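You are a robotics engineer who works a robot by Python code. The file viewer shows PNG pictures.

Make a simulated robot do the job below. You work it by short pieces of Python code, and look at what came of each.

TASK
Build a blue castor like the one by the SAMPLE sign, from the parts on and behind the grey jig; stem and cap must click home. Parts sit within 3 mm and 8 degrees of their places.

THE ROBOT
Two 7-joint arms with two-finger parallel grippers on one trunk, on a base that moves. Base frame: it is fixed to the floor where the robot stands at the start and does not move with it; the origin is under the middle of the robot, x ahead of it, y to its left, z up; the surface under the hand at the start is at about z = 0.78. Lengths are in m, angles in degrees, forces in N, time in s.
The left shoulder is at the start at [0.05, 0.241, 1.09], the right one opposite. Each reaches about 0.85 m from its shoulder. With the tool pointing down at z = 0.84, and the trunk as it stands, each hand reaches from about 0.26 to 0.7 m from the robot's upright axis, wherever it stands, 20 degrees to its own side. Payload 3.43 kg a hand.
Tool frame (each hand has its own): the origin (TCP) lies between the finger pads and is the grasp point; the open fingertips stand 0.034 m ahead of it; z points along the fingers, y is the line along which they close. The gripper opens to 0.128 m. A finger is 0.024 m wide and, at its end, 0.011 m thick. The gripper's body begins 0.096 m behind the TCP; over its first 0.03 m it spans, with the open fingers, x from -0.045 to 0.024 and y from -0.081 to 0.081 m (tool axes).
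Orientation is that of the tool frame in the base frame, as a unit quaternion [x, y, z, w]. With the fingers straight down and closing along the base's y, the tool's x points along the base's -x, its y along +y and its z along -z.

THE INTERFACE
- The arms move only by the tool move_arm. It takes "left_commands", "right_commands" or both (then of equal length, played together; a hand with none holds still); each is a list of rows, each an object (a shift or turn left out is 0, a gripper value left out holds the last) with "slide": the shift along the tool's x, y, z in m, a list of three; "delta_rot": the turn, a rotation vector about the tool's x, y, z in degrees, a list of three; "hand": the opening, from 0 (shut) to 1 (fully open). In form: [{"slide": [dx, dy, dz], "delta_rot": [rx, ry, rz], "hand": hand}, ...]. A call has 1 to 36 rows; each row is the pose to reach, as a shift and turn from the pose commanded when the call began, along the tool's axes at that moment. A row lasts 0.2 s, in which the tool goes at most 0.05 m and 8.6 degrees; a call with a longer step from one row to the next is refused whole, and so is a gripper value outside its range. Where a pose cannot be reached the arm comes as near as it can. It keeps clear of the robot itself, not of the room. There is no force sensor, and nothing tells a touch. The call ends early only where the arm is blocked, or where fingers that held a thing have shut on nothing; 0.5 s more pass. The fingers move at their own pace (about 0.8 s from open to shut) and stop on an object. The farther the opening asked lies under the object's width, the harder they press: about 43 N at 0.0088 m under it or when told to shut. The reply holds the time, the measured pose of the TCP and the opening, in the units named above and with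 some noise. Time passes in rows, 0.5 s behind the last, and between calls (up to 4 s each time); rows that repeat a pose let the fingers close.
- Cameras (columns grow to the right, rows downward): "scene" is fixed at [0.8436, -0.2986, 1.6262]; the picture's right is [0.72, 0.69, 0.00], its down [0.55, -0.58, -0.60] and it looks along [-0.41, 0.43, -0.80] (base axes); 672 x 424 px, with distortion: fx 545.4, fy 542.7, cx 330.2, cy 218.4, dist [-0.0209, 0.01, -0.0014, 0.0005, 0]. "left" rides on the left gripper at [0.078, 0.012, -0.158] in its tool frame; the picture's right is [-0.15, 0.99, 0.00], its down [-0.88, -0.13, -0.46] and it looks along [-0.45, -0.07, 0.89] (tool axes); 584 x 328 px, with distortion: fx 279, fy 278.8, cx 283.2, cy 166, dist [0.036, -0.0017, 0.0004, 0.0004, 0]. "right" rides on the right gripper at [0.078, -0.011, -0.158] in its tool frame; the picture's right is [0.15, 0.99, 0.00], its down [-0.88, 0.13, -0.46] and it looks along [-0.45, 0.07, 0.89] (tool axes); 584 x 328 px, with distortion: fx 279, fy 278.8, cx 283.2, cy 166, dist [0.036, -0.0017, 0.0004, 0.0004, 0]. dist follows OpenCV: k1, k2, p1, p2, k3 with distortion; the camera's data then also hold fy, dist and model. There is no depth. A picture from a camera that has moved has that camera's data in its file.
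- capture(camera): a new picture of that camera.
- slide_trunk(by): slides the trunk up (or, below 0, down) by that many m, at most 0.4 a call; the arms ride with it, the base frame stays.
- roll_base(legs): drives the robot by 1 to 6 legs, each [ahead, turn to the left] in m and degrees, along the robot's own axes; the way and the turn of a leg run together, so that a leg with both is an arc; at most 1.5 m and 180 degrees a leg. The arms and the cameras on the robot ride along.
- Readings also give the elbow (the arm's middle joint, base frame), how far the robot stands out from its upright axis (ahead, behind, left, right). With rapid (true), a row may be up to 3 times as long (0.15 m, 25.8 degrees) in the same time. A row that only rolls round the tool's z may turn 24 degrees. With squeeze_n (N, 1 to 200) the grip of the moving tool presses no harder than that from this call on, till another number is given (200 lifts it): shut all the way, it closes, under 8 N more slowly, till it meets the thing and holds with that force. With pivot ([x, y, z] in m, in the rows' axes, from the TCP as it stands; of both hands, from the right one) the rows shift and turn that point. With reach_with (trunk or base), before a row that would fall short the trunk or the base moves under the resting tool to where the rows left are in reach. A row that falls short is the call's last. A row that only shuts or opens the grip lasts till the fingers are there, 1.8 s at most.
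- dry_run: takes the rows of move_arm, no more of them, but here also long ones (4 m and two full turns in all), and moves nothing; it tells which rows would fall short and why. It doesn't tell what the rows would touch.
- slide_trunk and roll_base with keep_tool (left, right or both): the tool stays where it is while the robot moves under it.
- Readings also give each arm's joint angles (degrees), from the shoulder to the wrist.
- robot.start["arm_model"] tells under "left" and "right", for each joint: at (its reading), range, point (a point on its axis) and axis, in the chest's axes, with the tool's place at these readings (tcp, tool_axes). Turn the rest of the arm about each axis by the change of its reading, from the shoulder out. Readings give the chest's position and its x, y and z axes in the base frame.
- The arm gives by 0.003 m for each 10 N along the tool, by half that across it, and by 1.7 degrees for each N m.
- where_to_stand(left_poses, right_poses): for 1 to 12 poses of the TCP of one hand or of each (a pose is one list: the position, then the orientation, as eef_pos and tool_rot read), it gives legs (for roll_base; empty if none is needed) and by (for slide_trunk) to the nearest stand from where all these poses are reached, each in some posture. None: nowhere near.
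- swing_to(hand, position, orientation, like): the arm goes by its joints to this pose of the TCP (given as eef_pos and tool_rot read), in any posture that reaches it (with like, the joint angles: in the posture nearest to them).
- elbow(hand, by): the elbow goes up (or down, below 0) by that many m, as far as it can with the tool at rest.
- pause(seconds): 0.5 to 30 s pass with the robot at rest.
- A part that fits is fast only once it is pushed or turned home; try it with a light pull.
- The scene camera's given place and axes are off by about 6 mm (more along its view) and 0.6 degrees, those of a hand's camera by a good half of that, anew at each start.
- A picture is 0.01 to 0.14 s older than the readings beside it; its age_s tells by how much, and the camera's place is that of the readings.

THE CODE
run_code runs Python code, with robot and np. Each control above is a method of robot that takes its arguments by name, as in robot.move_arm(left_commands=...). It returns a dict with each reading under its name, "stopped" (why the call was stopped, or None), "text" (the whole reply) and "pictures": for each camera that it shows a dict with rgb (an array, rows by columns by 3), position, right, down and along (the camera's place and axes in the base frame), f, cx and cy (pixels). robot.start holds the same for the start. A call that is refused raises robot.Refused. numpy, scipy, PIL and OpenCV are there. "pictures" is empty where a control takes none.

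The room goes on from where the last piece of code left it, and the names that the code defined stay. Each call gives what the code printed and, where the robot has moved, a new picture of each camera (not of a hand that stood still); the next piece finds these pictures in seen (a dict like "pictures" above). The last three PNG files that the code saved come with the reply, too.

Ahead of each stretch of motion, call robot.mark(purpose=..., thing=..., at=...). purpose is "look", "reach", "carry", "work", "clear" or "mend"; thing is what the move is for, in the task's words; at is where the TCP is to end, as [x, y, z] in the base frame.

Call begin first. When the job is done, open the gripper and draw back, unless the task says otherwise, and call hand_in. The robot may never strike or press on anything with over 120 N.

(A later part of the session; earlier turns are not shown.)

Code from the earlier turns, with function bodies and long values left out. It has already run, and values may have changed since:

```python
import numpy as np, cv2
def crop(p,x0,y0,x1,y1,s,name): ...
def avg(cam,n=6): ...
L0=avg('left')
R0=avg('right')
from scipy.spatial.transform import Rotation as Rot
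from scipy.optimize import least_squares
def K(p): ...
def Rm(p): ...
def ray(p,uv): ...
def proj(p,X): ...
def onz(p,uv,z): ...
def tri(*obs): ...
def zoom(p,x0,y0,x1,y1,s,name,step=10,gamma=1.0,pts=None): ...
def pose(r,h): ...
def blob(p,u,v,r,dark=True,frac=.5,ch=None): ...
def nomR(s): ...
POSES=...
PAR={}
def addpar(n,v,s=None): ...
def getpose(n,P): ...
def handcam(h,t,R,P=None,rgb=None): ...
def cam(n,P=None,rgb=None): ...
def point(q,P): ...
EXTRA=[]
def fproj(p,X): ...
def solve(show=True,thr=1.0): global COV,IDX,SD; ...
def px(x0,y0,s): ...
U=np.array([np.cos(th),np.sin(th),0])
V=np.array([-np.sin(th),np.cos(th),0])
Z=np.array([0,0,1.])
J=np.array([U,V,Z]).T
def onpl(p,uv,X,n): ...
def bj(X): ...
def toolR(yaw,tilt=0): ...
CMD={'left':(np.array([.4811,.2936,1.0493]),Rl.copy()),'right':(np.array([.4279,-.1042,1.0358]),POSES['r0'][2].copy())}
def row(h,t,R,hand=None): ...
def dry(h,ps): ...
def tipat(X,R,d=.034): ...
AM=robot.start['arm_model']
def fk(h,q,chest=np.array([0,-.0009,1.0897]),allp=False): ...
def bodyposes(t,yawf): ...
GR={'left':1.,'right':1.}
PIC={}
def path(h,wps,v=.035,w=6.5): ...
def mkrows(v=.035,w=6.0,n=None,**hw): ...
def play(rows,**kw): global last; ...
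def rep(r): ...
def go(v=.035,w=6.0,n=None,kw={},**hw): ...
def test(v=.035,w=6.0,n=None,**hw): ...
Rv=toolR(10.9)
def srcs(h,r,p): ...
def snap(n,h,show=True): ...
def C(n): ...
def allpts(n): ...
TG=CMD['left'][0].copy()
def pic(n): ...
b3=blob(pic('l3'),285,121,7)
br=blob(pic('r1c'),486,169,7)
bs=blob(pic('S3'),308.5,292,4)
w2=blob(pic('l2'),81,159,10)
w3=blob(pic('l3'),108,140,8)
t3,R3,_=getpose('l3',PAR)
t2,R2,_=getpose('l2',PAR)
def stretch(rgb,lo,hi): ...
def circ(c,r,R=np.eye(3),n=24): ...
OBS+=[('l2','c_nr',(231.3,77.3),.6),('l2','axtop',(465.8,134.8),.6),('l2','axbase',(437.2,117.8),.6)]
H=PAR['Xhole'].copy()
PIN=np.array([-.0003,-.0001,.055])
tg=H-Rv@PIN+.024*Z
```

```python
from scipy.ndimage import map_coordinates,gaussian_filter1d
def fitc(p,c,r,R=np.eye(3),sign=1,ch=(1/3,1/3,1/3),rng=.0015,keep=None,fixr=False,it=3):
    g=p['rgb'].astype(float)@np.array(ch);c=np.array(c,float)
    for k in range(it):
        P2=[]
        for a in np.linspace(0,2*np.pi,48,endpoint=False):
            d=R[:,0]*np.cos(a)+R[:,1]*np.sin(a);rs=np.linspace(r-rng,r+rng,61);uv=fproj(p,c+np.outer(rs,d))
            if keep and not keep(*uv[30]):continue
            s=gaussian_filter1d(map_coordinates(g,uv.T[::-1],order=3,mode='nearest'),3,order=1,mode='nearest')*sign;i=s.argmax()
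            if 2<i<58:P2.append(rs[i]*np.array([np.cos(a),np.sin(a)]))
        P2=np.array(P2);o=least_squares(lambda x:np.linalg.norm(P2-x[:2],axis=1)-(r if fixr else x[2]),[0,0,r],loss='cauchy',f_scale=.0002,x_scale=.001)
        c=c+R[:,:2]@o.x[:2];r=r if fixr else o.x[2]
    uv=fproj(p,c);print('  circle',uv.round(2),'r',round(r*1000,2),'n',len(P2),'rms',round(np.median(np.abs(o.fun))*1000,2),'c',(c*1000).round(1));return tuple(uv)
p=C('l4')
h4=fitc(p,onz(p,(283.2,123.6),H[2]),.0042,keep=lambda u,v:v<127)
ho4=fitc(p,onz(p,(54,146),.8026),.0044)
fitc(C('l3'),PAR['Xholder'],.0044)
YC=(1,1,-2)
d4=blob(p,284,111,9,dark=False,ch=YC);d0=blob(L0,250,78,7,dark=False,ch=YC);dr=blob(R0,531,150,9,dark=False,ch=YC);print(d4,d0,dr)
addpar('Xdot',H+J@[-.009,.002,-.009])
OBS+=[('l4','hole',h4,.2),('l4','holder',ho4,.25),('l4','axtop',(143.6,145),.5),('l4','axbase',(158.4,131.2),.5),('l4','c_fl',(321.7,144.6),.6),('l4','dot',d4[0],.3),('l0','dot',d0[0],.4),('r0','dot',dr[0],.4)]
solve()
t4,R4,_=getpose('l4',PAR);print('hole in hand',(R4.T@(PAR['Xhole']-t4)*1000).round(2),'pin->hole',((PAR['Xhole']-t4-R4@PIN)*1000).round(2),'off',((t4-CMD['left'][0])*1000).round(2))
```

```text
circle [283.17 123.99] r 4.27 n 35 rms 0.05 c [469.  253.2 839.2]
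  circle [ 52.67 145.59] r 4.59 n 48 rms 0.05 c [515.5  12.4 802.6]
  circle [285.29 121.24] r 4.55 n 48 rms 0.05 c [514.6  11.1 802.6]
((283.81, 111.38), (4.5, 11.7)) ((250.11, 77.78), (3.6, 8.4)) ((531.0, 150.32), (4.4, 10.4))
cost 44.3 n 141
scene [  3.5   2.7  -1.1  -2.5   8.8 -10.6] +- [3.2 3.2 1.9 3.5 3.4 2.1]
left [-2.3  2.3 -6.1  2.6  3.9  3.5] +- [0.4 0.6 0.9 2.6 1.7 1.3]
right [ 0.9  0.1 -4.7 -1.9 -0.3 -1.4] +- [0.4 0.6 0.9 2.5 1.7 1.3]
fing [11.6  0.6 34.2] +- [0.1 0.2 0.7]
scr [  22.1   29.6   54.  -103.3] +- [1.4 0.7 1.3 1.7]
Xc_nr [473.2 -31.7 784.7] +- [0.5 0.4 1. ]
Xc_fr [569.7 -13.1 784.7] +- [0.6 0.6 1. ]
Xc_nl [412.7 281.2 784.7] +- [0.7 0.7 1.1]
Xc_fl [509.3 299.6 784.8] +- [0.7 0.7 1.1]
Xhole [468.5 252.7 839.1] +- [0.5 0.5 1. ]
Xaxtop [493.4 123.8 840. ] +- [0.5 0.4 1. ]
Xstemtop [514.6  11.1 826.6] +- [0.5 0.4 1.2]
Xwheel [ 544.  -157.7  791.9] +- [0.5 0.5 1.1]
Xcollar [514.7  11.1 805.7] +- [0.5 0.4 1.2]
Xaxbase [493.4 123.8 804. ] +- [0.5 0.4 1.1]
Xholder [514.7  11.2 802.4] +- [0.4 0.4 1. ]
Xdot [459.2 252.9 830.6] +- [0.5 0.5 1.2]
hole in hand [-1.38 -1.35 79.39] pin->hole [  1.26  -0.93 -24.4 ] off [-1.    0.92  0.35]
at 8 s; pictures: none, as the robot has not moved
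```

```python
c=CMD['left'][0];d=PAR['Xhole']-t4-R4@PIN
go(v=.01,left=[(c+[d[0],d[1],-.012],Rv),(c+d+.002*Z,Rv)])
snap('l5','left');p=C('l5')
ho=fitc(p,onz(p,blob(p,*proj(p,PAR['Xholder'])[0],8)[0],.8024),.0045);dd=blob(p,*proj(p,PAR['Xdot'])[0],10,dark=False,ch=YC)
OBS+=[('l5','holder',ho,.25),('l5','dot',dd[0],.2)]
solve(False)
t5,R5,_=getpose('l5',PAR);print('pin->hole',((PAR['Xhole']-t5-R5@PIN)*1000).round(2),'off',((t5-CMD['left'][0])*1000).round(2))
zoom(C('l5'),245,95,325,165,13,'a.png',gamma=.6,step=5,pts=proj(C('l5'),circ(PAR['Xhole'],.0043)))
PIC['S5']=avg('scene',4)['rgb'];zoom(pic('S5'),360,160,410,210,18,'b.png',gamma=.6,step=5)
```

```text
t 9.7 stopped None chest [-0.0001, 0.0006, 1.0888]
left cmd [0.4693 0.2516 0.8958] err mm [-0.4 -0.5 -0.1] deg [0.23 0.02 0.01] w 0.0095 [99.6, 50.4, -94.8, 100.4, -83.7, 91.6, -119.2]
right cmd [ 0.525 -0.225  0.92 ] err mm [1.  1.3 1.1] deg [-0.01  0.11 -0.23] w 0.0828 [97.6, 39.0, -89.2, 83.7, -84.7, 96.3, -145.6]
l5 eef [-0.38 -0.48 -0.1   0.23  0.02  0.01]
l5 fk [-0.31  0.85  0.86  0.22 -0.05  0.08]
l5 cam [0.4  0.64 2.02 0.21 0.07 0.14]
  circle [ 36.73 152.26] r 4.55 n 48 rms 0.09 c [515.3  10.7 802.4]
cost 44.6 n 145
pin->hole [-0.85  0.57 -2.43] off [-0.2   0.33  0.78]
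at 10 s; pictures: scene, left, a.png, b.png
```

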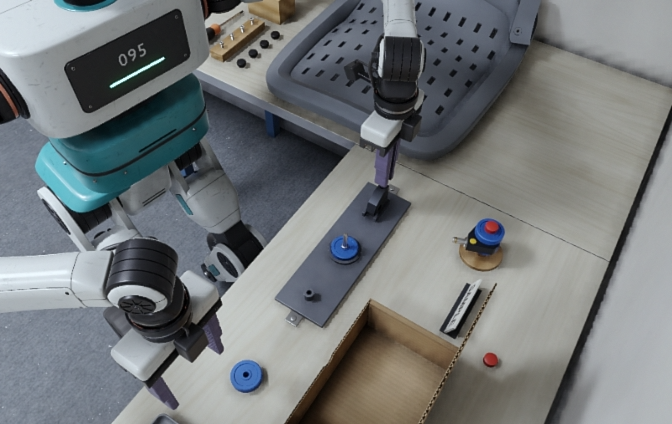

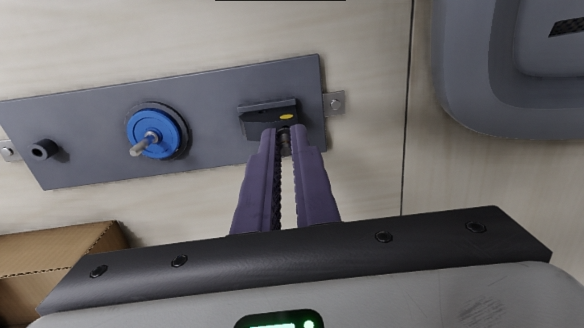

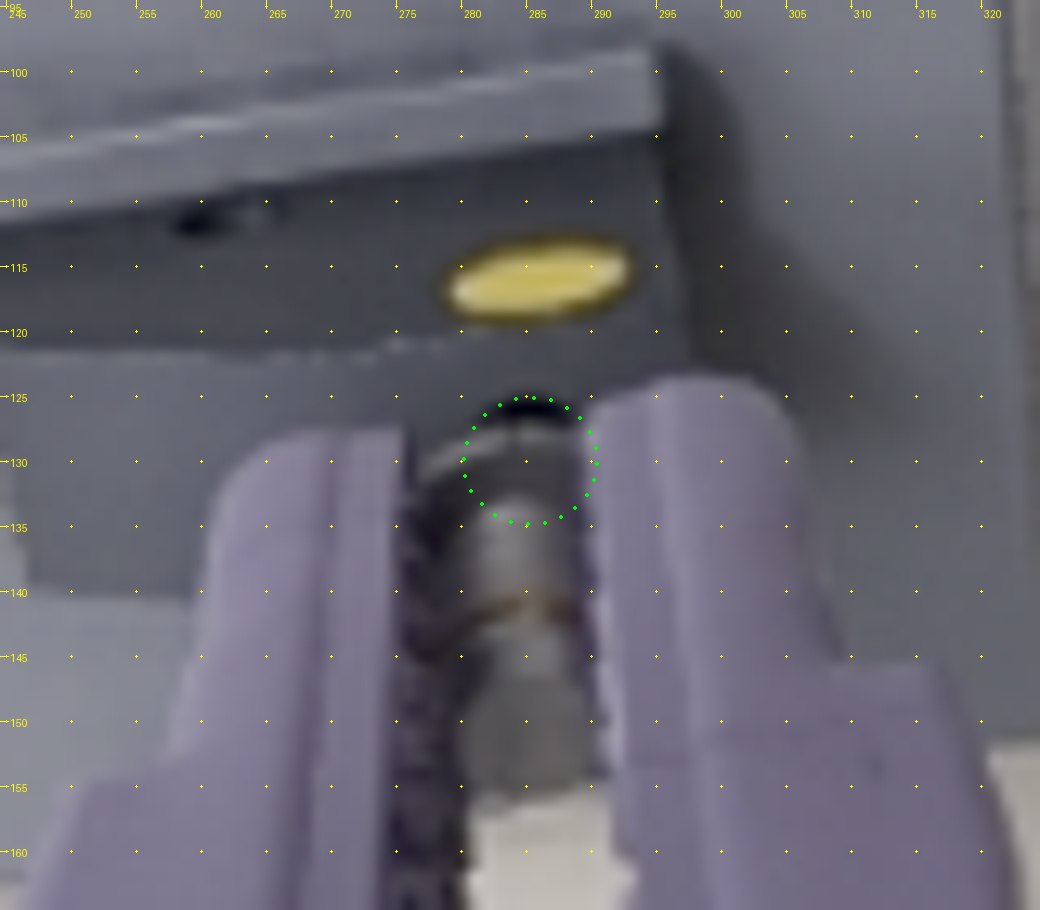

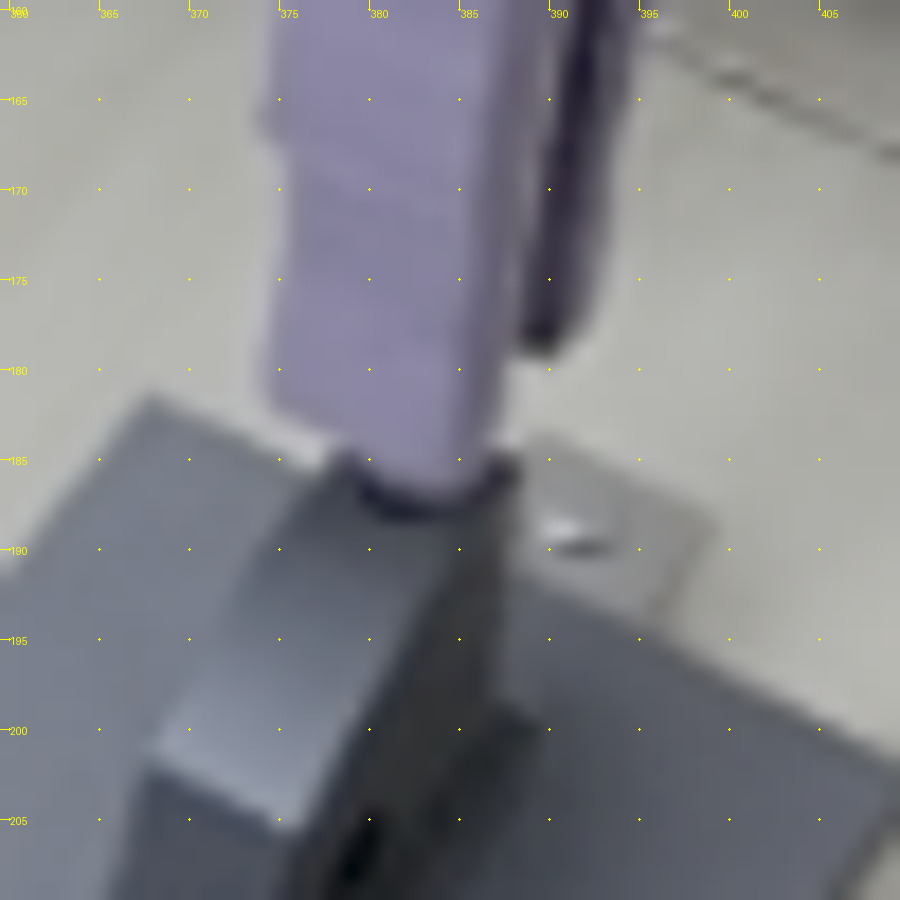

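```python
def chk(n):
    snap(n,'left',False);p=C(n)
    ho=fitc(p,onz(p,blob(p,*proj(p,PAR['Xholder'])[0],9)[0],.8024),.0045);dd=blob(p,*proj(p,PAR['Xdot'])[0],11,dark=False,ch=YC)
    print('dot seen',dd,'pred',proj(p,PAR['Xdot']).round(2),'holder pred',proj(p,PAR['Xholder']).round(2))
    t,R,_=getpose(n,PAR);print('pin->hole',((PAR['Xhole']-t-R@PIN)*1000).round(2))
    zoom(p,235,90,325,165,12,'a.png',gamma=.6,step=5)
c=CMD['left'][0];d=np.array([-.0007,.0005,0])
robot.mark(purpose='work',thing='stem',at=(c+d-.017*Z).tolist())
go(v=.003,left=[(c+d-.001*Z,Rv),(c+d-.012*Z,Rv)])
chk('l6')
```

```text
t 11.5 stopped None chest [-0.0001, 0.0006, 1.0888]
left cmd [0.4686 0.2521 0.8838] err mm [-0.9 -0.2 -0.9] deg [0.23 0.02 0.01] w 0.0095 [98.2, 50.7, -95.3, 100.8, -84.8, 90.3, -119.2]
right cmd [ 0.525 -0.225  0.92 ] err mm [1.  1.3 1.1] deg [-0.01  0.11 -0.35] w 0.0828 [97.6, 39.0, -89.2, 83.7, -84.7, 96.3, -145.6]
  circle [ 25.01 158.13] r 4.49 n 48 rms 0.05 c [514.2  11.7 802.4]
dot seen ((285.4, 121.37), (5.2, 13.3)) pred [[284.7  121.88]] holder pred [[ 24.56 158.73]]
pin->hole [-0.05 -0.59 10.78]
at 12 s; pictures: scene, left, a.png
```

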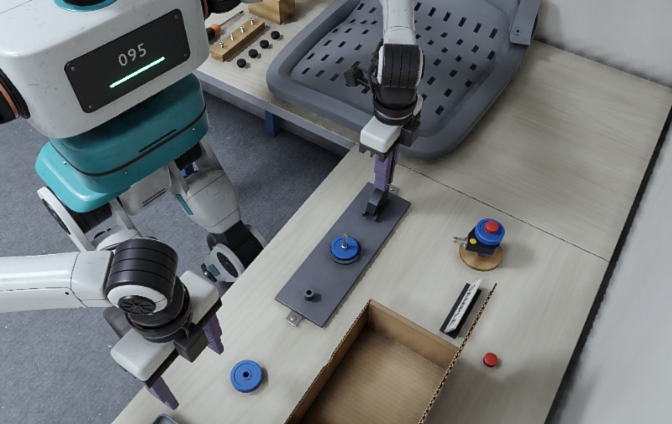

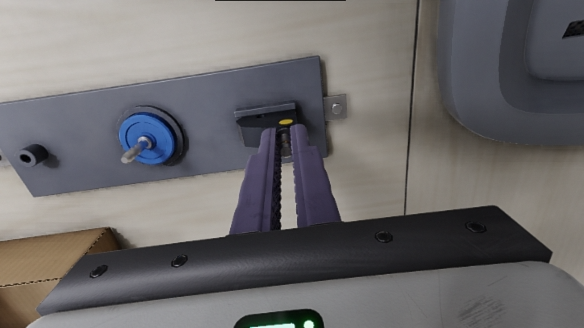

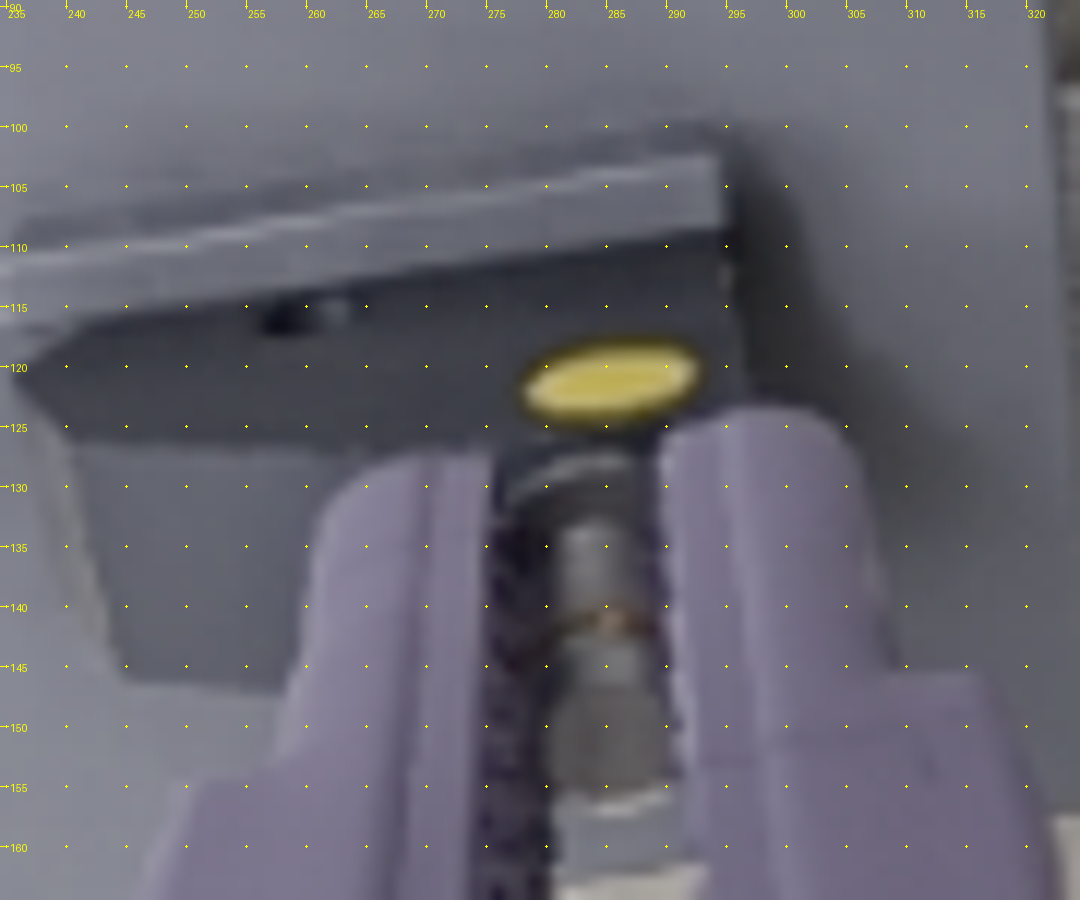

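```python
c=CMD['left'][0];CS=c.copy()
go(v=.003,left=[([c[0],c[1],.8690],Rv)])
chk('l7')
```

```text
t 13.1 stopped None chest [-0.0013, -0.0007, 1.0888]
left cmd [0.4686 0.2521 0.869 ] err mm [-0.5 -0.1 10.9] deg [ 0.13 -0.1   0.12] w 0.0095 [97.5, 50.7, -95.3, 100.8, -85.4, 89.7, -119.2]
right cmd [ 0.525 -0.225  0.92 ] err mm [-0.7  0.6  1.1] deg [ 0.    0.   -0.23] w 0.0828 [97.5, 39.0, -89.2, 83.7, -84.8, 96.2, -145.6]
  circle [ 21.88 159.65] r 4.6 n 48 rms 0.09 c [514.4  11.6 802.4]
dot seen ((285.66, 123.23), (5.4, 13.6)) pred [[285.25 123.5 ]] holder pred [[ 21.44 160.08]]
pin->hole [-0.19 -0.22 15.19]
at 13 s; pictures: scene, left, a.png
```

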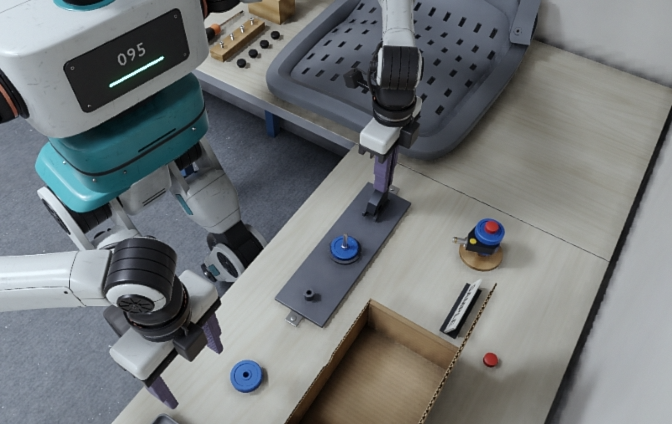

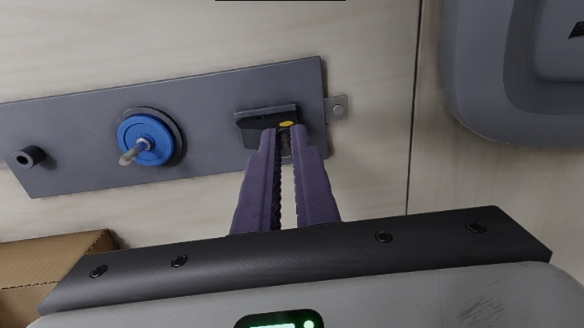

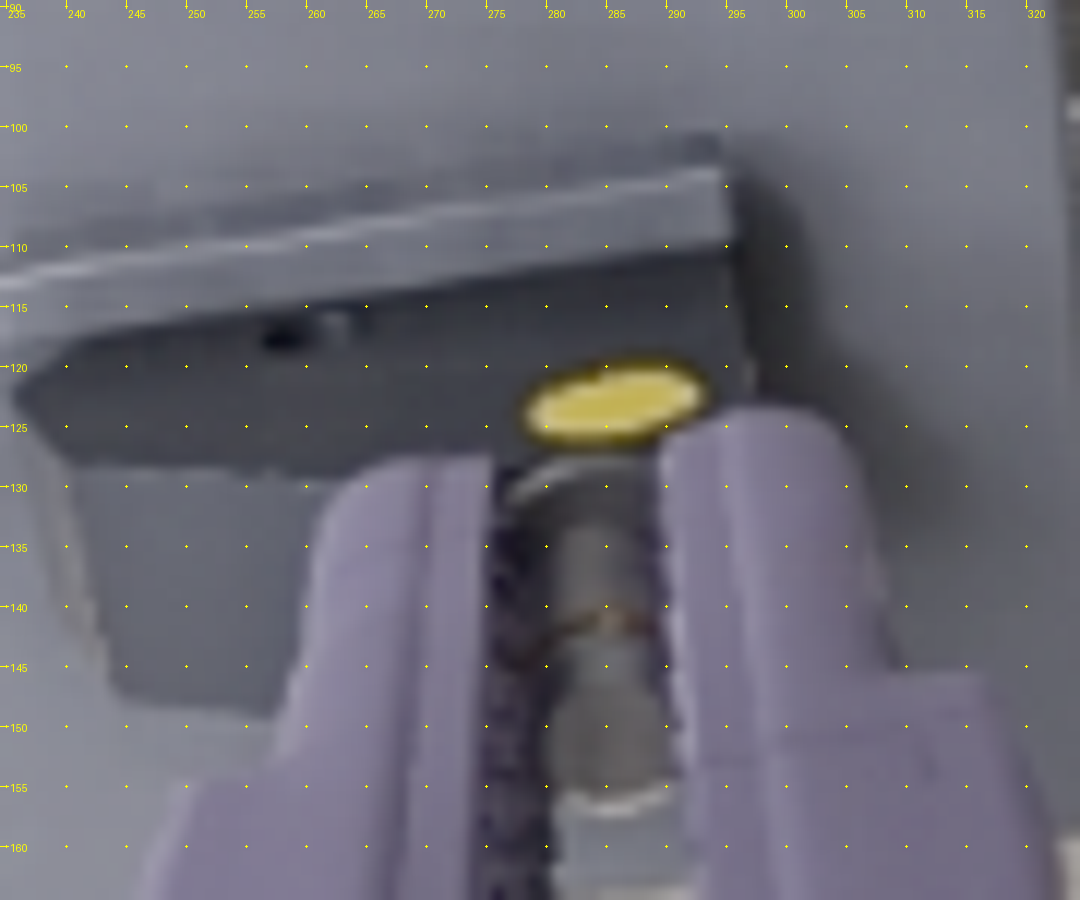

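```python
go(v=.005,left=[([c[0],c[1],.8855],Rv)])
chk('l8')
PIC['S8']=avg('scene',4)['rgb']
zoom({'rgb':np.hstack([PIC['S5'][175:225,355:400],PIC['S8'][175:225,355:400]])},0,0,90,50,14,'b.png',gamma=.6,step=5)
```

```text
t 14.7 stopped None chest [-0.0006, -0.0007, 1.0887]
left cmd [0.4686 0.2521 0.8855] err mm [0.6 0.6 1.4] deg [0.11 0.01 0.01] w 0.0095 [98.2, 50.6, -94.8, 100.6, -84.7, 90.7, -119.2]
right cmd [ 0.525 -0.225  0.92 ] err mm [-0.5  1.3  0.9] deg [-0.01  0.11 -0.23] w 0.0828 [97.6, 39.0, -89.2, 83.7, -84.7, 96.3, -145.6]
  circle [ 27.48 156.98] r 4.58 n 48 rms 0.1 c [515.8  10.4 802.4]
dot seen ((285.68, 123.22), (5.4, 13.6)) pred [[285.41 119.55]] holder pred [[ 27.83 156.03]]
pin->hole [-1.01 -0.02  7.57]
at 15 s; pictures: scene, left, a.png, b.png
```

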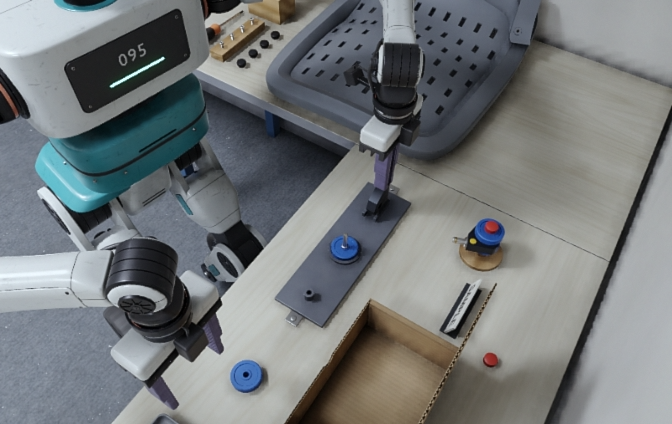

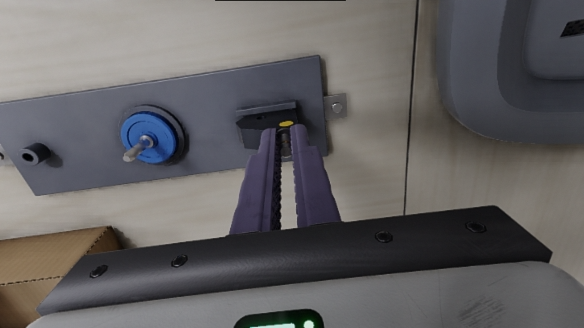

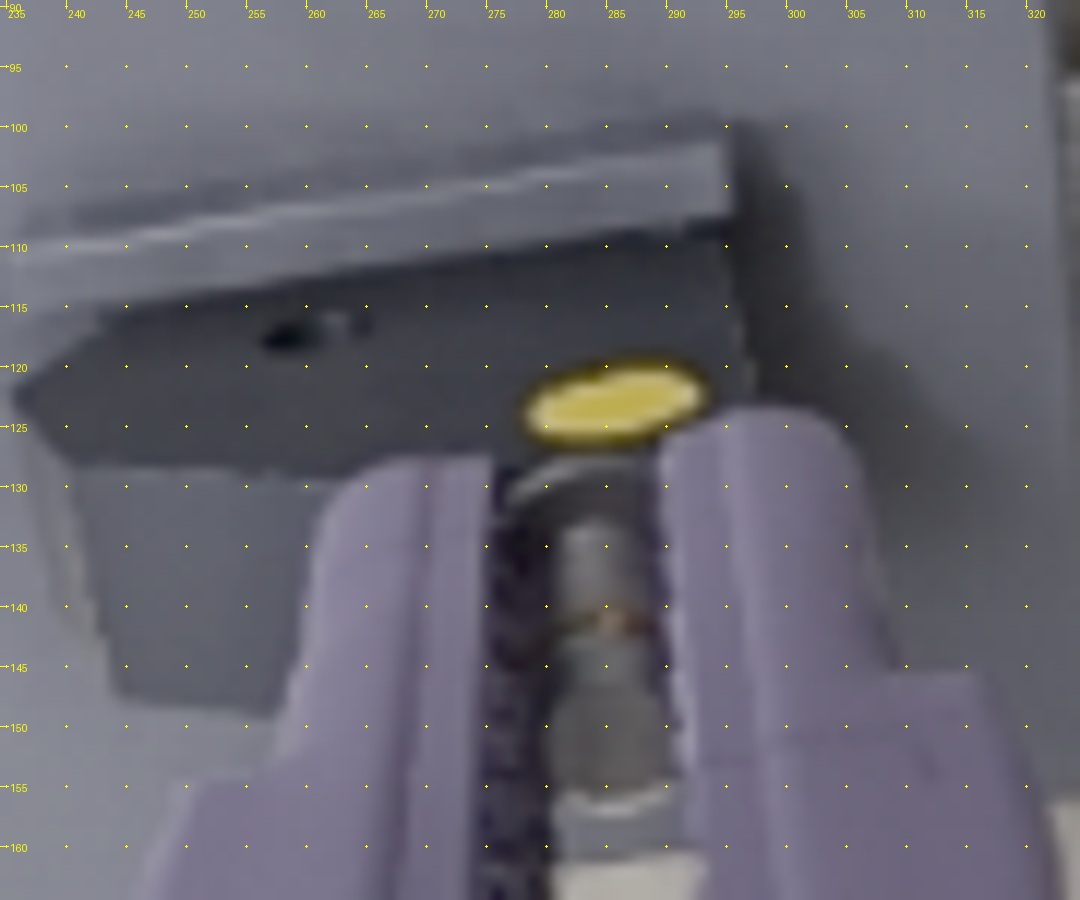

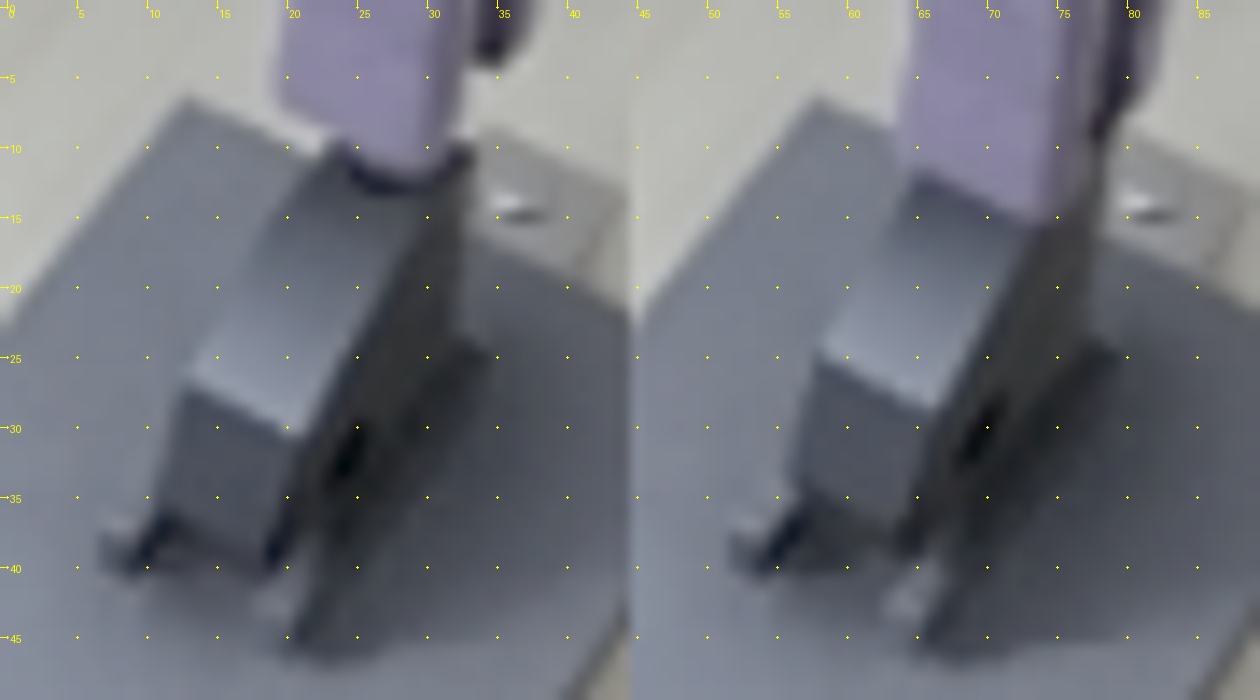

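```python
H=PAR['Xhole'].copy();AX=PAR['Xaxtop'].copy()
for t in(45,50):
  for yf in(55,75,100.9,130):
    Rg,tg,Rf,tf=bodyposes(t,yf);print(t,yf,end=' ')
    dry('left',[(tg+.01*Z,Rg),(tg,Rg),(tg+.05*Z,Rg),(tf+.06*Z,Rf),(tf,Rf)])
def ik(h,t,R,q0,chest=np.array([0,-.0007,1.0888]),reg=.00005):
    rg=np.array(AM[h]['range'])
    def f(q):
        a,B=fk(h,q,chest);return np.r_[a-t,.2*Rot.from_matrix(B@R.T).as_rotvec(),reg*(q-q0)]
    o=least_squares(f,np.clip(q0,rg[:,0]+.1,rg[:,1]-.1),bounds=(rg[:,0],rg[:,1]));return o.x,np.linalg.norm(o.fun[:6])
q=np.array(last['left_joint angles'])
for yf in(55,75,100.9,130):
    Rg,tg,Rf,tf=bodyposes(45,yf);q1,e=ik('left',tg,Rg,q);print(q1.round(),round(e,4),np.round(fk('left',q1,allp=True)[2][3],2))
    for s in np.linspace(.1,1,10): q1,e=ik('left',tg+(tf-tg)*s+.05*Z,toolR(10.9+(yf-10.9)*s,45-90*s),q1)
    print('   ',yf,q1.round(),round(e,4),np.round(fk('left',q1,allp=True)[2][3],2))
```

```text
45 55 every row is in reach
45 75 every row is in reach
45 100.9 every row is in reach
45 130 every row is in reach
50 55 every row is in reach
50 75 every row is in reach
50 100.9 every row is in reach
50 130 every row is in reach
[  80.   57. -103.  137. -155.   85.  -81.] 0.0001 [0.23 0.49 1.05]
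    55 [ 77.  32. -72.  59. -60. 100. -94.] 0.0 [0.32 0.39 1.04]
[  80.   57. -103.  137. -155.   85.  -81.] 0.0001 [0.23 0.49 1.05]
    75 [ 72.  45. -68.  80. -61.  83. -74.] 0.0 [0.27 0.45 1.02]
[  80.   57. -103.  137. -155.   85.  -81.] 0.0001 [0.23 0.49 1.05]
    100.9 [ 66.  58. -66. 103. -72.  61. -43.] 0.0 [0.22 0.49 1.02]
[  80.   57. -103.  137. -155.   85.  -81.] 0.0001 [0.23 0.49 1.05]
    130 [  62.   63.  -65.  124. -108.   52.   10.] 0.0001 [0.19 0.51 1.02]
at 15 s; pictures: scene
```

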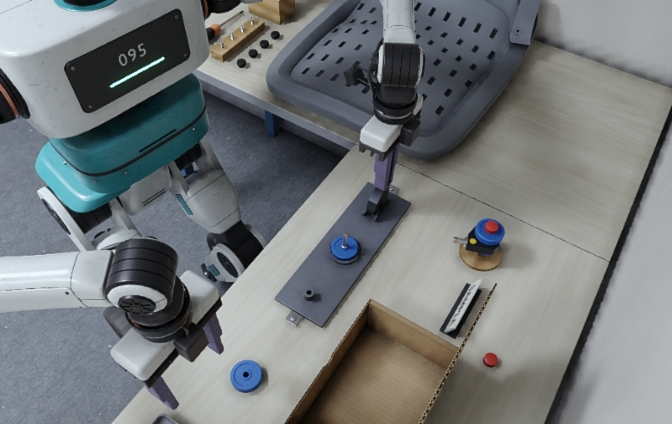

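```python
def chain(h,segs):
    # segs: ('go',wps,v,w) or ('grip',value); all rows are expressed from the pose at the start of the call
    c0,g0=CMD[h],GR[h];absr=[]
    for s in segs:
        if s[0]=='grip': absr.append((CMD[h][0],CMD[h][1],s[1]));GR[h]=s[1];continue
        rs=mkrows(s[2],s[3] if len(s)>3 else 6.,None,**{h:s[1]})[h+'_commands'];t0,R0_=CMD[h]
        for e in rs: absr.append((t0+R0_@e['slide'],R0_@Rot.from_rotvec(e['delta_rot'],degrees=True).as_matrix(),e.get('hand')))
        CMD[h]=absr[-1][:2];GR[h]=absr[-1][2] if absr[-1][2] is not None else GR[h]
    CMD[h],GR[h]=c0,g0
    return {h+'_commands':[row(h,*a) for a in absr]}
def ok(rows):
    r=robot.dry_run(**rows);print(r['text']);return 'every row is in reach' in r['text']
Rg=toolR(10.9,45);pre=tipat(H-.002*U-.016*V-.026*Z,Rg);Rm_=toolR(10.9,20)
r1=chain('left',[('go',[([c[0],c[1],.8788],Rv)],.007)])
play(r1)
robot.mark(purpose='reach',thing='castor body',at=pre.tolist())
rows=chain('left',[('grip',.62),('go',[(tipat(H-.012*V-.004*Z,Rm_),Rm_),(pre,Rg)],.03,6)])
if ok(rows):
    play(rows);snap('l9','left');PIC['S9']=avg('scene',4)['rgb']
    zoom(C('l9'),215,75,350,210,8,'a.png',gamma=.55,step=5,pts=allpts('l9'))
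```

```text
t 15.5 stopped None chest [-0.0006, -0.0007, 1.0887]
left cmd [0.4686 0.2521 0.8788] err mm [0.1 0.7 0.9] deg [ 0.13 -0.1   0.01] w 0.0095 [97.5, 50.8, -95.0, 100.9, -85.3, 90.0, -119.1]
right cmd [ 0.525 -0.225  0.92 ] err mm [-0.5  1.3  0.8] deg [-0.01  0.11 -0.23] w 0.0828 [97.6, 39.0, -89.2, 83.7, -84.7, 96.3, -145.6]
every row is in reach
t 18.9 stopped None chest [0.0007, 0.0005, 1.0913]
left cmd [0.446  0.232  0.8372] err mm [0.1 1.5 0.5] deg [ 0.1  -0.28  0.32] w 0.0793 [86.3, 56.5, -108.4, 139.1, -153.0, 85.5, -77.1]
right cmd [ 0.525 -0.225  0.92 ] err mm [-0.5  1.2  0.7] deg [-0.01  0.11 -0.35] w 0.0828 [97.3, 39.1, -89.3, 83.8, -84.9, 96.0, -145.6]
l9 eef [ 0.13  1.46  0.51  0.1  -0.28  0.32]
l9 fk [ 0.32  0.62 -0.2   0.02 -0.25  0.15]
l9 cam [ 1.37  0.79 -0.19 -0.02 -0.27  0.23]
at 19 s; pictures: scene, left, a.png
```

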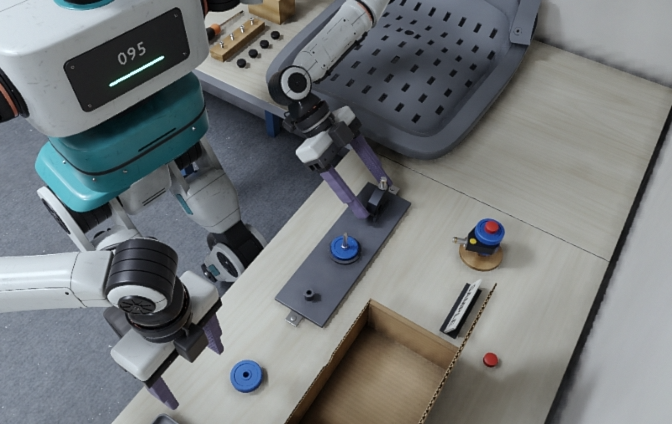

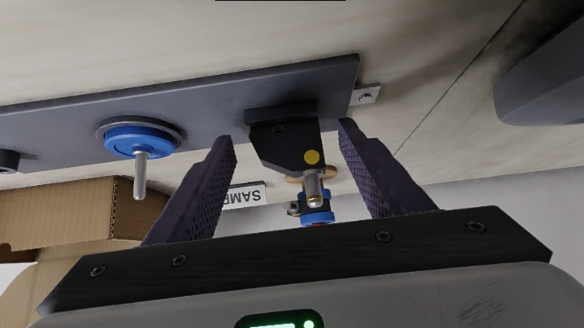

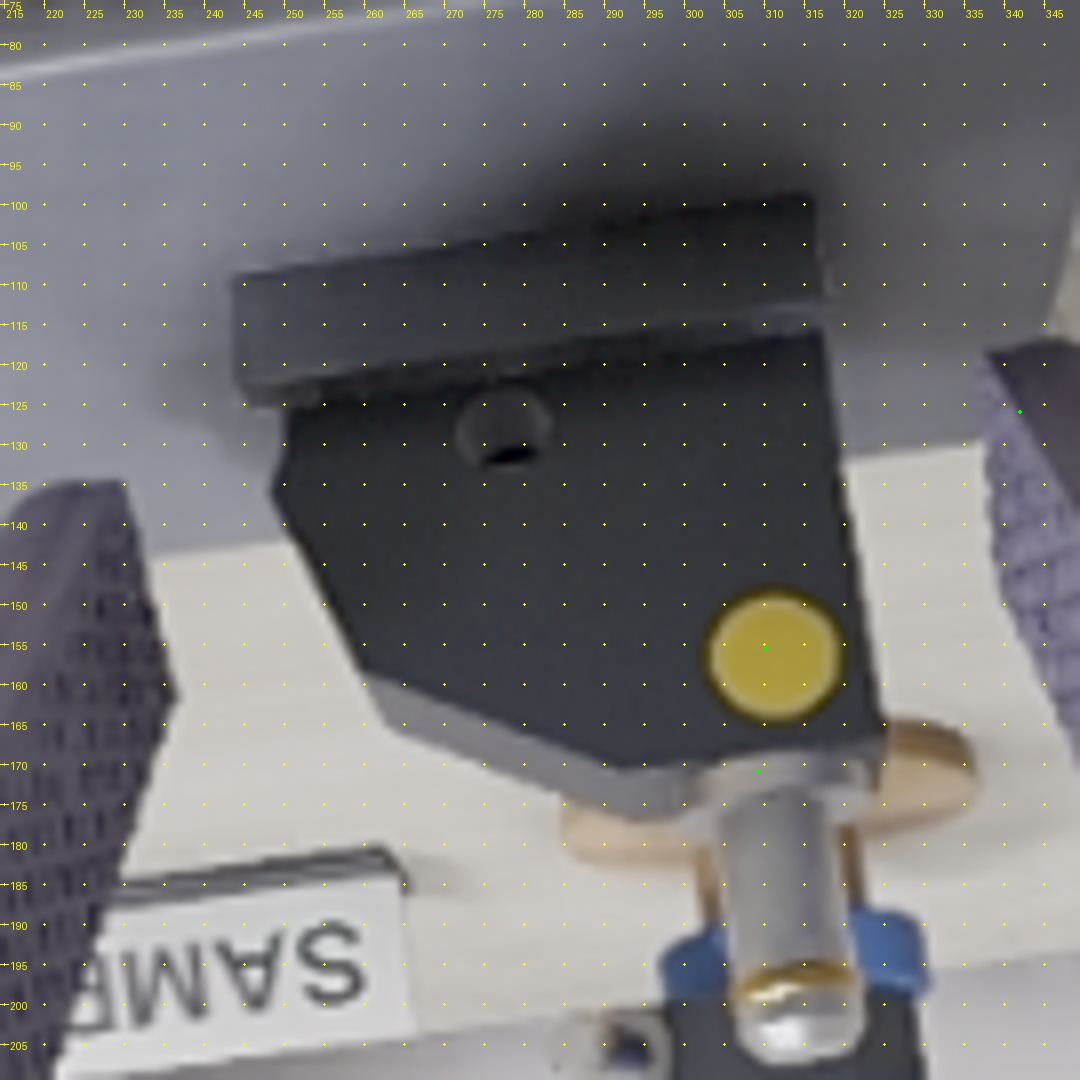

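```python
p=C('l9');dd=blob(p,311,156.5,12,dark=False,ch=YC);print(dd)
zoom(p,85,105,200,210,9,'a.png',gamma=.7,step=5,pts=allpts('l9'))
zoom(p,275,160,345,235,13,'b.png',gamma=.7,step=5)
zoom(p,335,40,395,110,12,'c.png',gamma=.7,step=5,pts=allpts('l9'))
```

```text
((311.33, 156.65), (14.6, 15.5))
at 19 s; pictures: a.png, b.png, c.png
```

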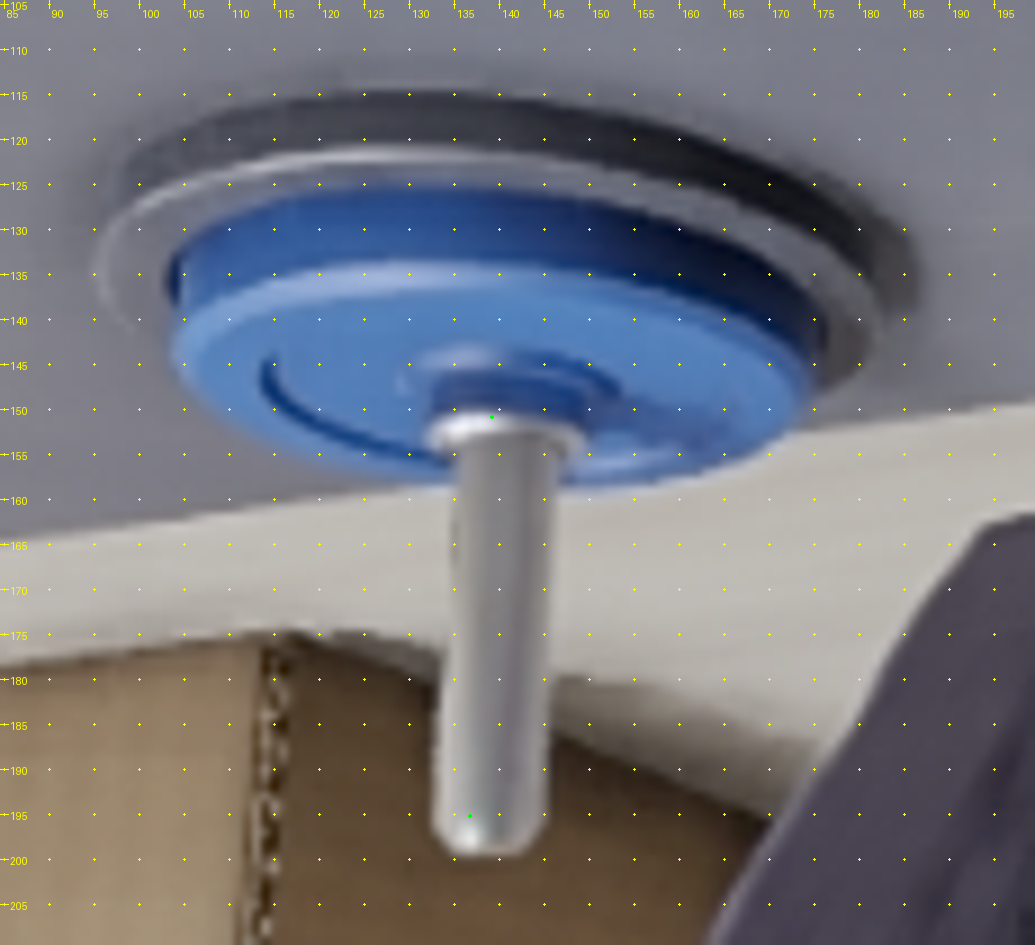

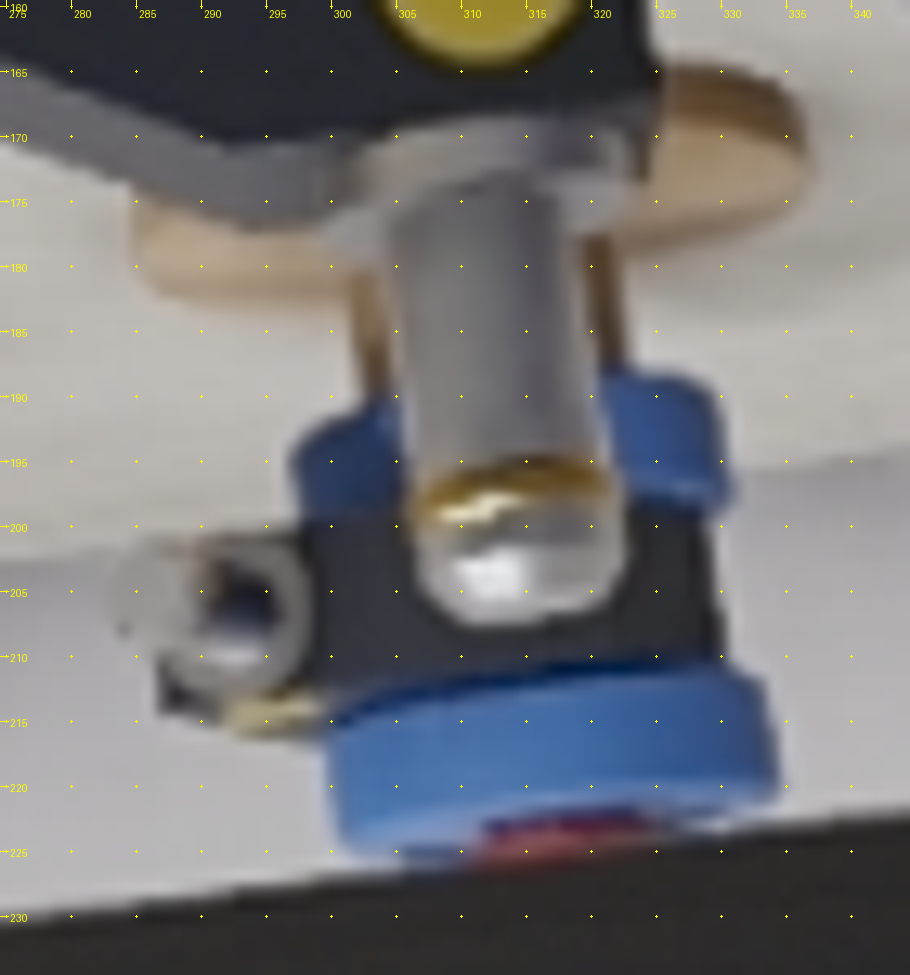

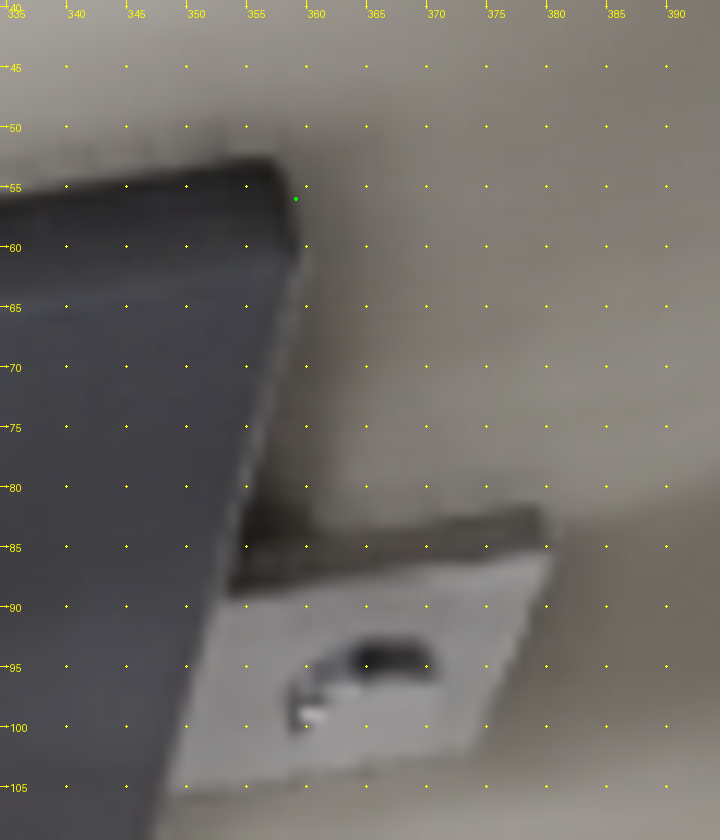

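```python
OBS=[(n,q,uv,(1.0 if isinstance(q,str) and q[:2]=='c_' else s)) for n,q,uv,s in OBS]
OBS+=[('l9','dot',dd[0],.7),('l9','axtop',(138.7,198.2),.5),('l9','axbase',(140.8,153),.5),('l9','c_nl',(359.2,61.3),1.),('l9',('tip','l9',1,-1),(230,134.3),.5),('l9',('tip','l9',-1,-1),(236.8,162),.5)]
solve()
p=C('l9');H=PAR['Xhole'].copy();Fp=H-.009*U
BP={k:onpl(p,uv,Fp,U) for k,uv in dict(vertex=(248.3,136),shoulder=(259.3,158.3),top1=(292,170.7),top2=(325,166),side=(317.3,116.5),low=(250.8,126),hole=(277.5,128),dot=dd[0]).items()}
for k,v in BP.items():print(k,bj(v))
for uv in[(243.3,109),(243.8,123),(316.3,98.3),(317.7,112.3)]:print('rail',bj(onpl(p,uv,H-.0152*U,U)))
t9,R9,_=getpose('l9',PAR);print('tip',bj(t9+R9[:,2]*.0342),'off',((t9-CMD['left'][0])*1000).round(1))
print('axle dia',12.3*np.dot(PAR['Xaxtop']-p['position'],p['along'])/279/np.sqrt(1+.52**2),'hole dia',12.3*np.dot(BP['hole']-p['position'],p['along'])/279)
print('wheel top',onpl(p,(141,146.5),PAR['Xaxtop'],U),onpl(p,(141.3,147.7),PAR['Xaxtop'],U))
```

```text
cost 45.1 n 157
scene [  2.5   3.3  -1.5  -1.4   9.9 -10.6] +- [3.5 3.4 1.9 3.7 3.7 2.1]
left [-2.3  2.2 -7.2  0.9  3.9  4.3] +- [0.4 0.6 0.7 2.6 1.7 1.2]
right [ 1.   0.  -5.7 -3.5 -0.5 -1.1] +- [0.4 0.6 0.8 2.5 1.7 1.3]
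fing [11.7  0.7 33.5] +- [0.1 0.2 0.7]
scr [  22.5   29.6   54.  -104.3] +- [1.4 0.7 1.2 1.6]
Xc_nr [473.2 -31.5 786.4] +- [0.6 0.6 0.9]
Xc_fr [569.7 -13.1 786.4] +- [0.9 0.9 1. ]
Xc_nl [413.5 281.1 786.4] +- [0.9 0.8 0.9]
Xc_fl [509.5 299.5 786.4] +- [1.  0.9 1. ]
Xhole [468.6 252.7 840.3] +- [0.5 0.4 0.9]
Xaxtop [493.4 123.9 841.6] +- [0.4 0.4 0.8]
Xstemtop [514.6  11.2 827.7] +- [0.5 0.4 1.1]
Xwheel [ 543.9 -157.7  793. ] +- [0.5 0.5 0.9]
Xcollar [514.7  11.2 806.8] +- [0.4 0.4 1.1]
Xaxbase [493.4 123.9 805.2] +- [0.4 0.4 0.8]
Xholder [514.7  11.2 803.6] +- [0.4 0.4 0.8]
Xdot [459.3 253.  831.2] +- [0.5 0.4 0.9]
vertex [ -9.  -42.2 -32.5]
shoulder [ -9.  -35.4 -13.6]
top1 [ -9.  -12.8  -0.9]
top2 [-9.  10.7 -1.1]
side [ -9.   11.  -40.3]
low [ -9.  -39.7 -40.4]
hole [ -9.  -19.6 -35.6]
dot [-9.   2.2 -9.4]
rail [-15.2 -43.2 -52.2]
rail [-15.2 -43.6 -40.5]
rail [-15.2  11.9 -52. ]
rail [-15.2  11.2 -40.4]
tip [ -1.5 -15.6 -27.7] off [ 0.2  0.5 -0.6]
axle dia 0.008353955004617275 hole dia 0.009245143098619641
wheel top [0.49343009 0.12377454 0.79952749] [0.49337408 0.1240654  0.80061521]
at 19 s; pictures: none, as the robot has not moved
```

```python
off=t9-CMD['left'][0]
tg=tipat(H+.004*U-.0156*V-.0357*Z,Rg)-off
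robot.mark(purpose='reach',thing='castor body',at=tg.tolist())
play(chain('left',[('go',[(tg,Rg,.53)],.005),('grip',0.)]))
snap('l10','left');p=C('l10');print(blob(p,311,168,14,dark=False,ch=YC),proj(p,BP['dot']))
zoom(p,225,85,345,225,7,'a.png',gamma=.55,step=5,pts=proj(p,np.array(list(BP.values()))))
```

```text
t 20.9 stopped None chest [0.0007, 0.0005, 1.0913]
left cmd [0.4516 0.2332 0.8292] err mm [-0.4 -0.1 -0.3] deg [ 0.1  -0.28  0.32] w 0.0527 [85.3, 56.1, -108.8, 137.5, -154.2, 84.3, -77.1]
right cmd [ 0.525 -0.225  0.92 ] err mm [-0.5  1.2  0.6] deg [-0.01  0.11 -0.35] w 0.0828 [97.3, 39.1, -89.3, 83.8, -84.9, 96.0, -145.6]
l10 eef [-0.38 -0.07 -0.3   0.1  -0.28  0.32]
l10 fk [ 0.13 -0.15 -0.22 -0.   -0.26  0.13]
l10 cam [ 0.13  0.87  0.1   0.06 -0.22  0.18]
((313.1, 164.84), (15.1, 16.1)) [[313.04673755 164.23315739]]
at 21 s; pictures: scene, left, a.png
```

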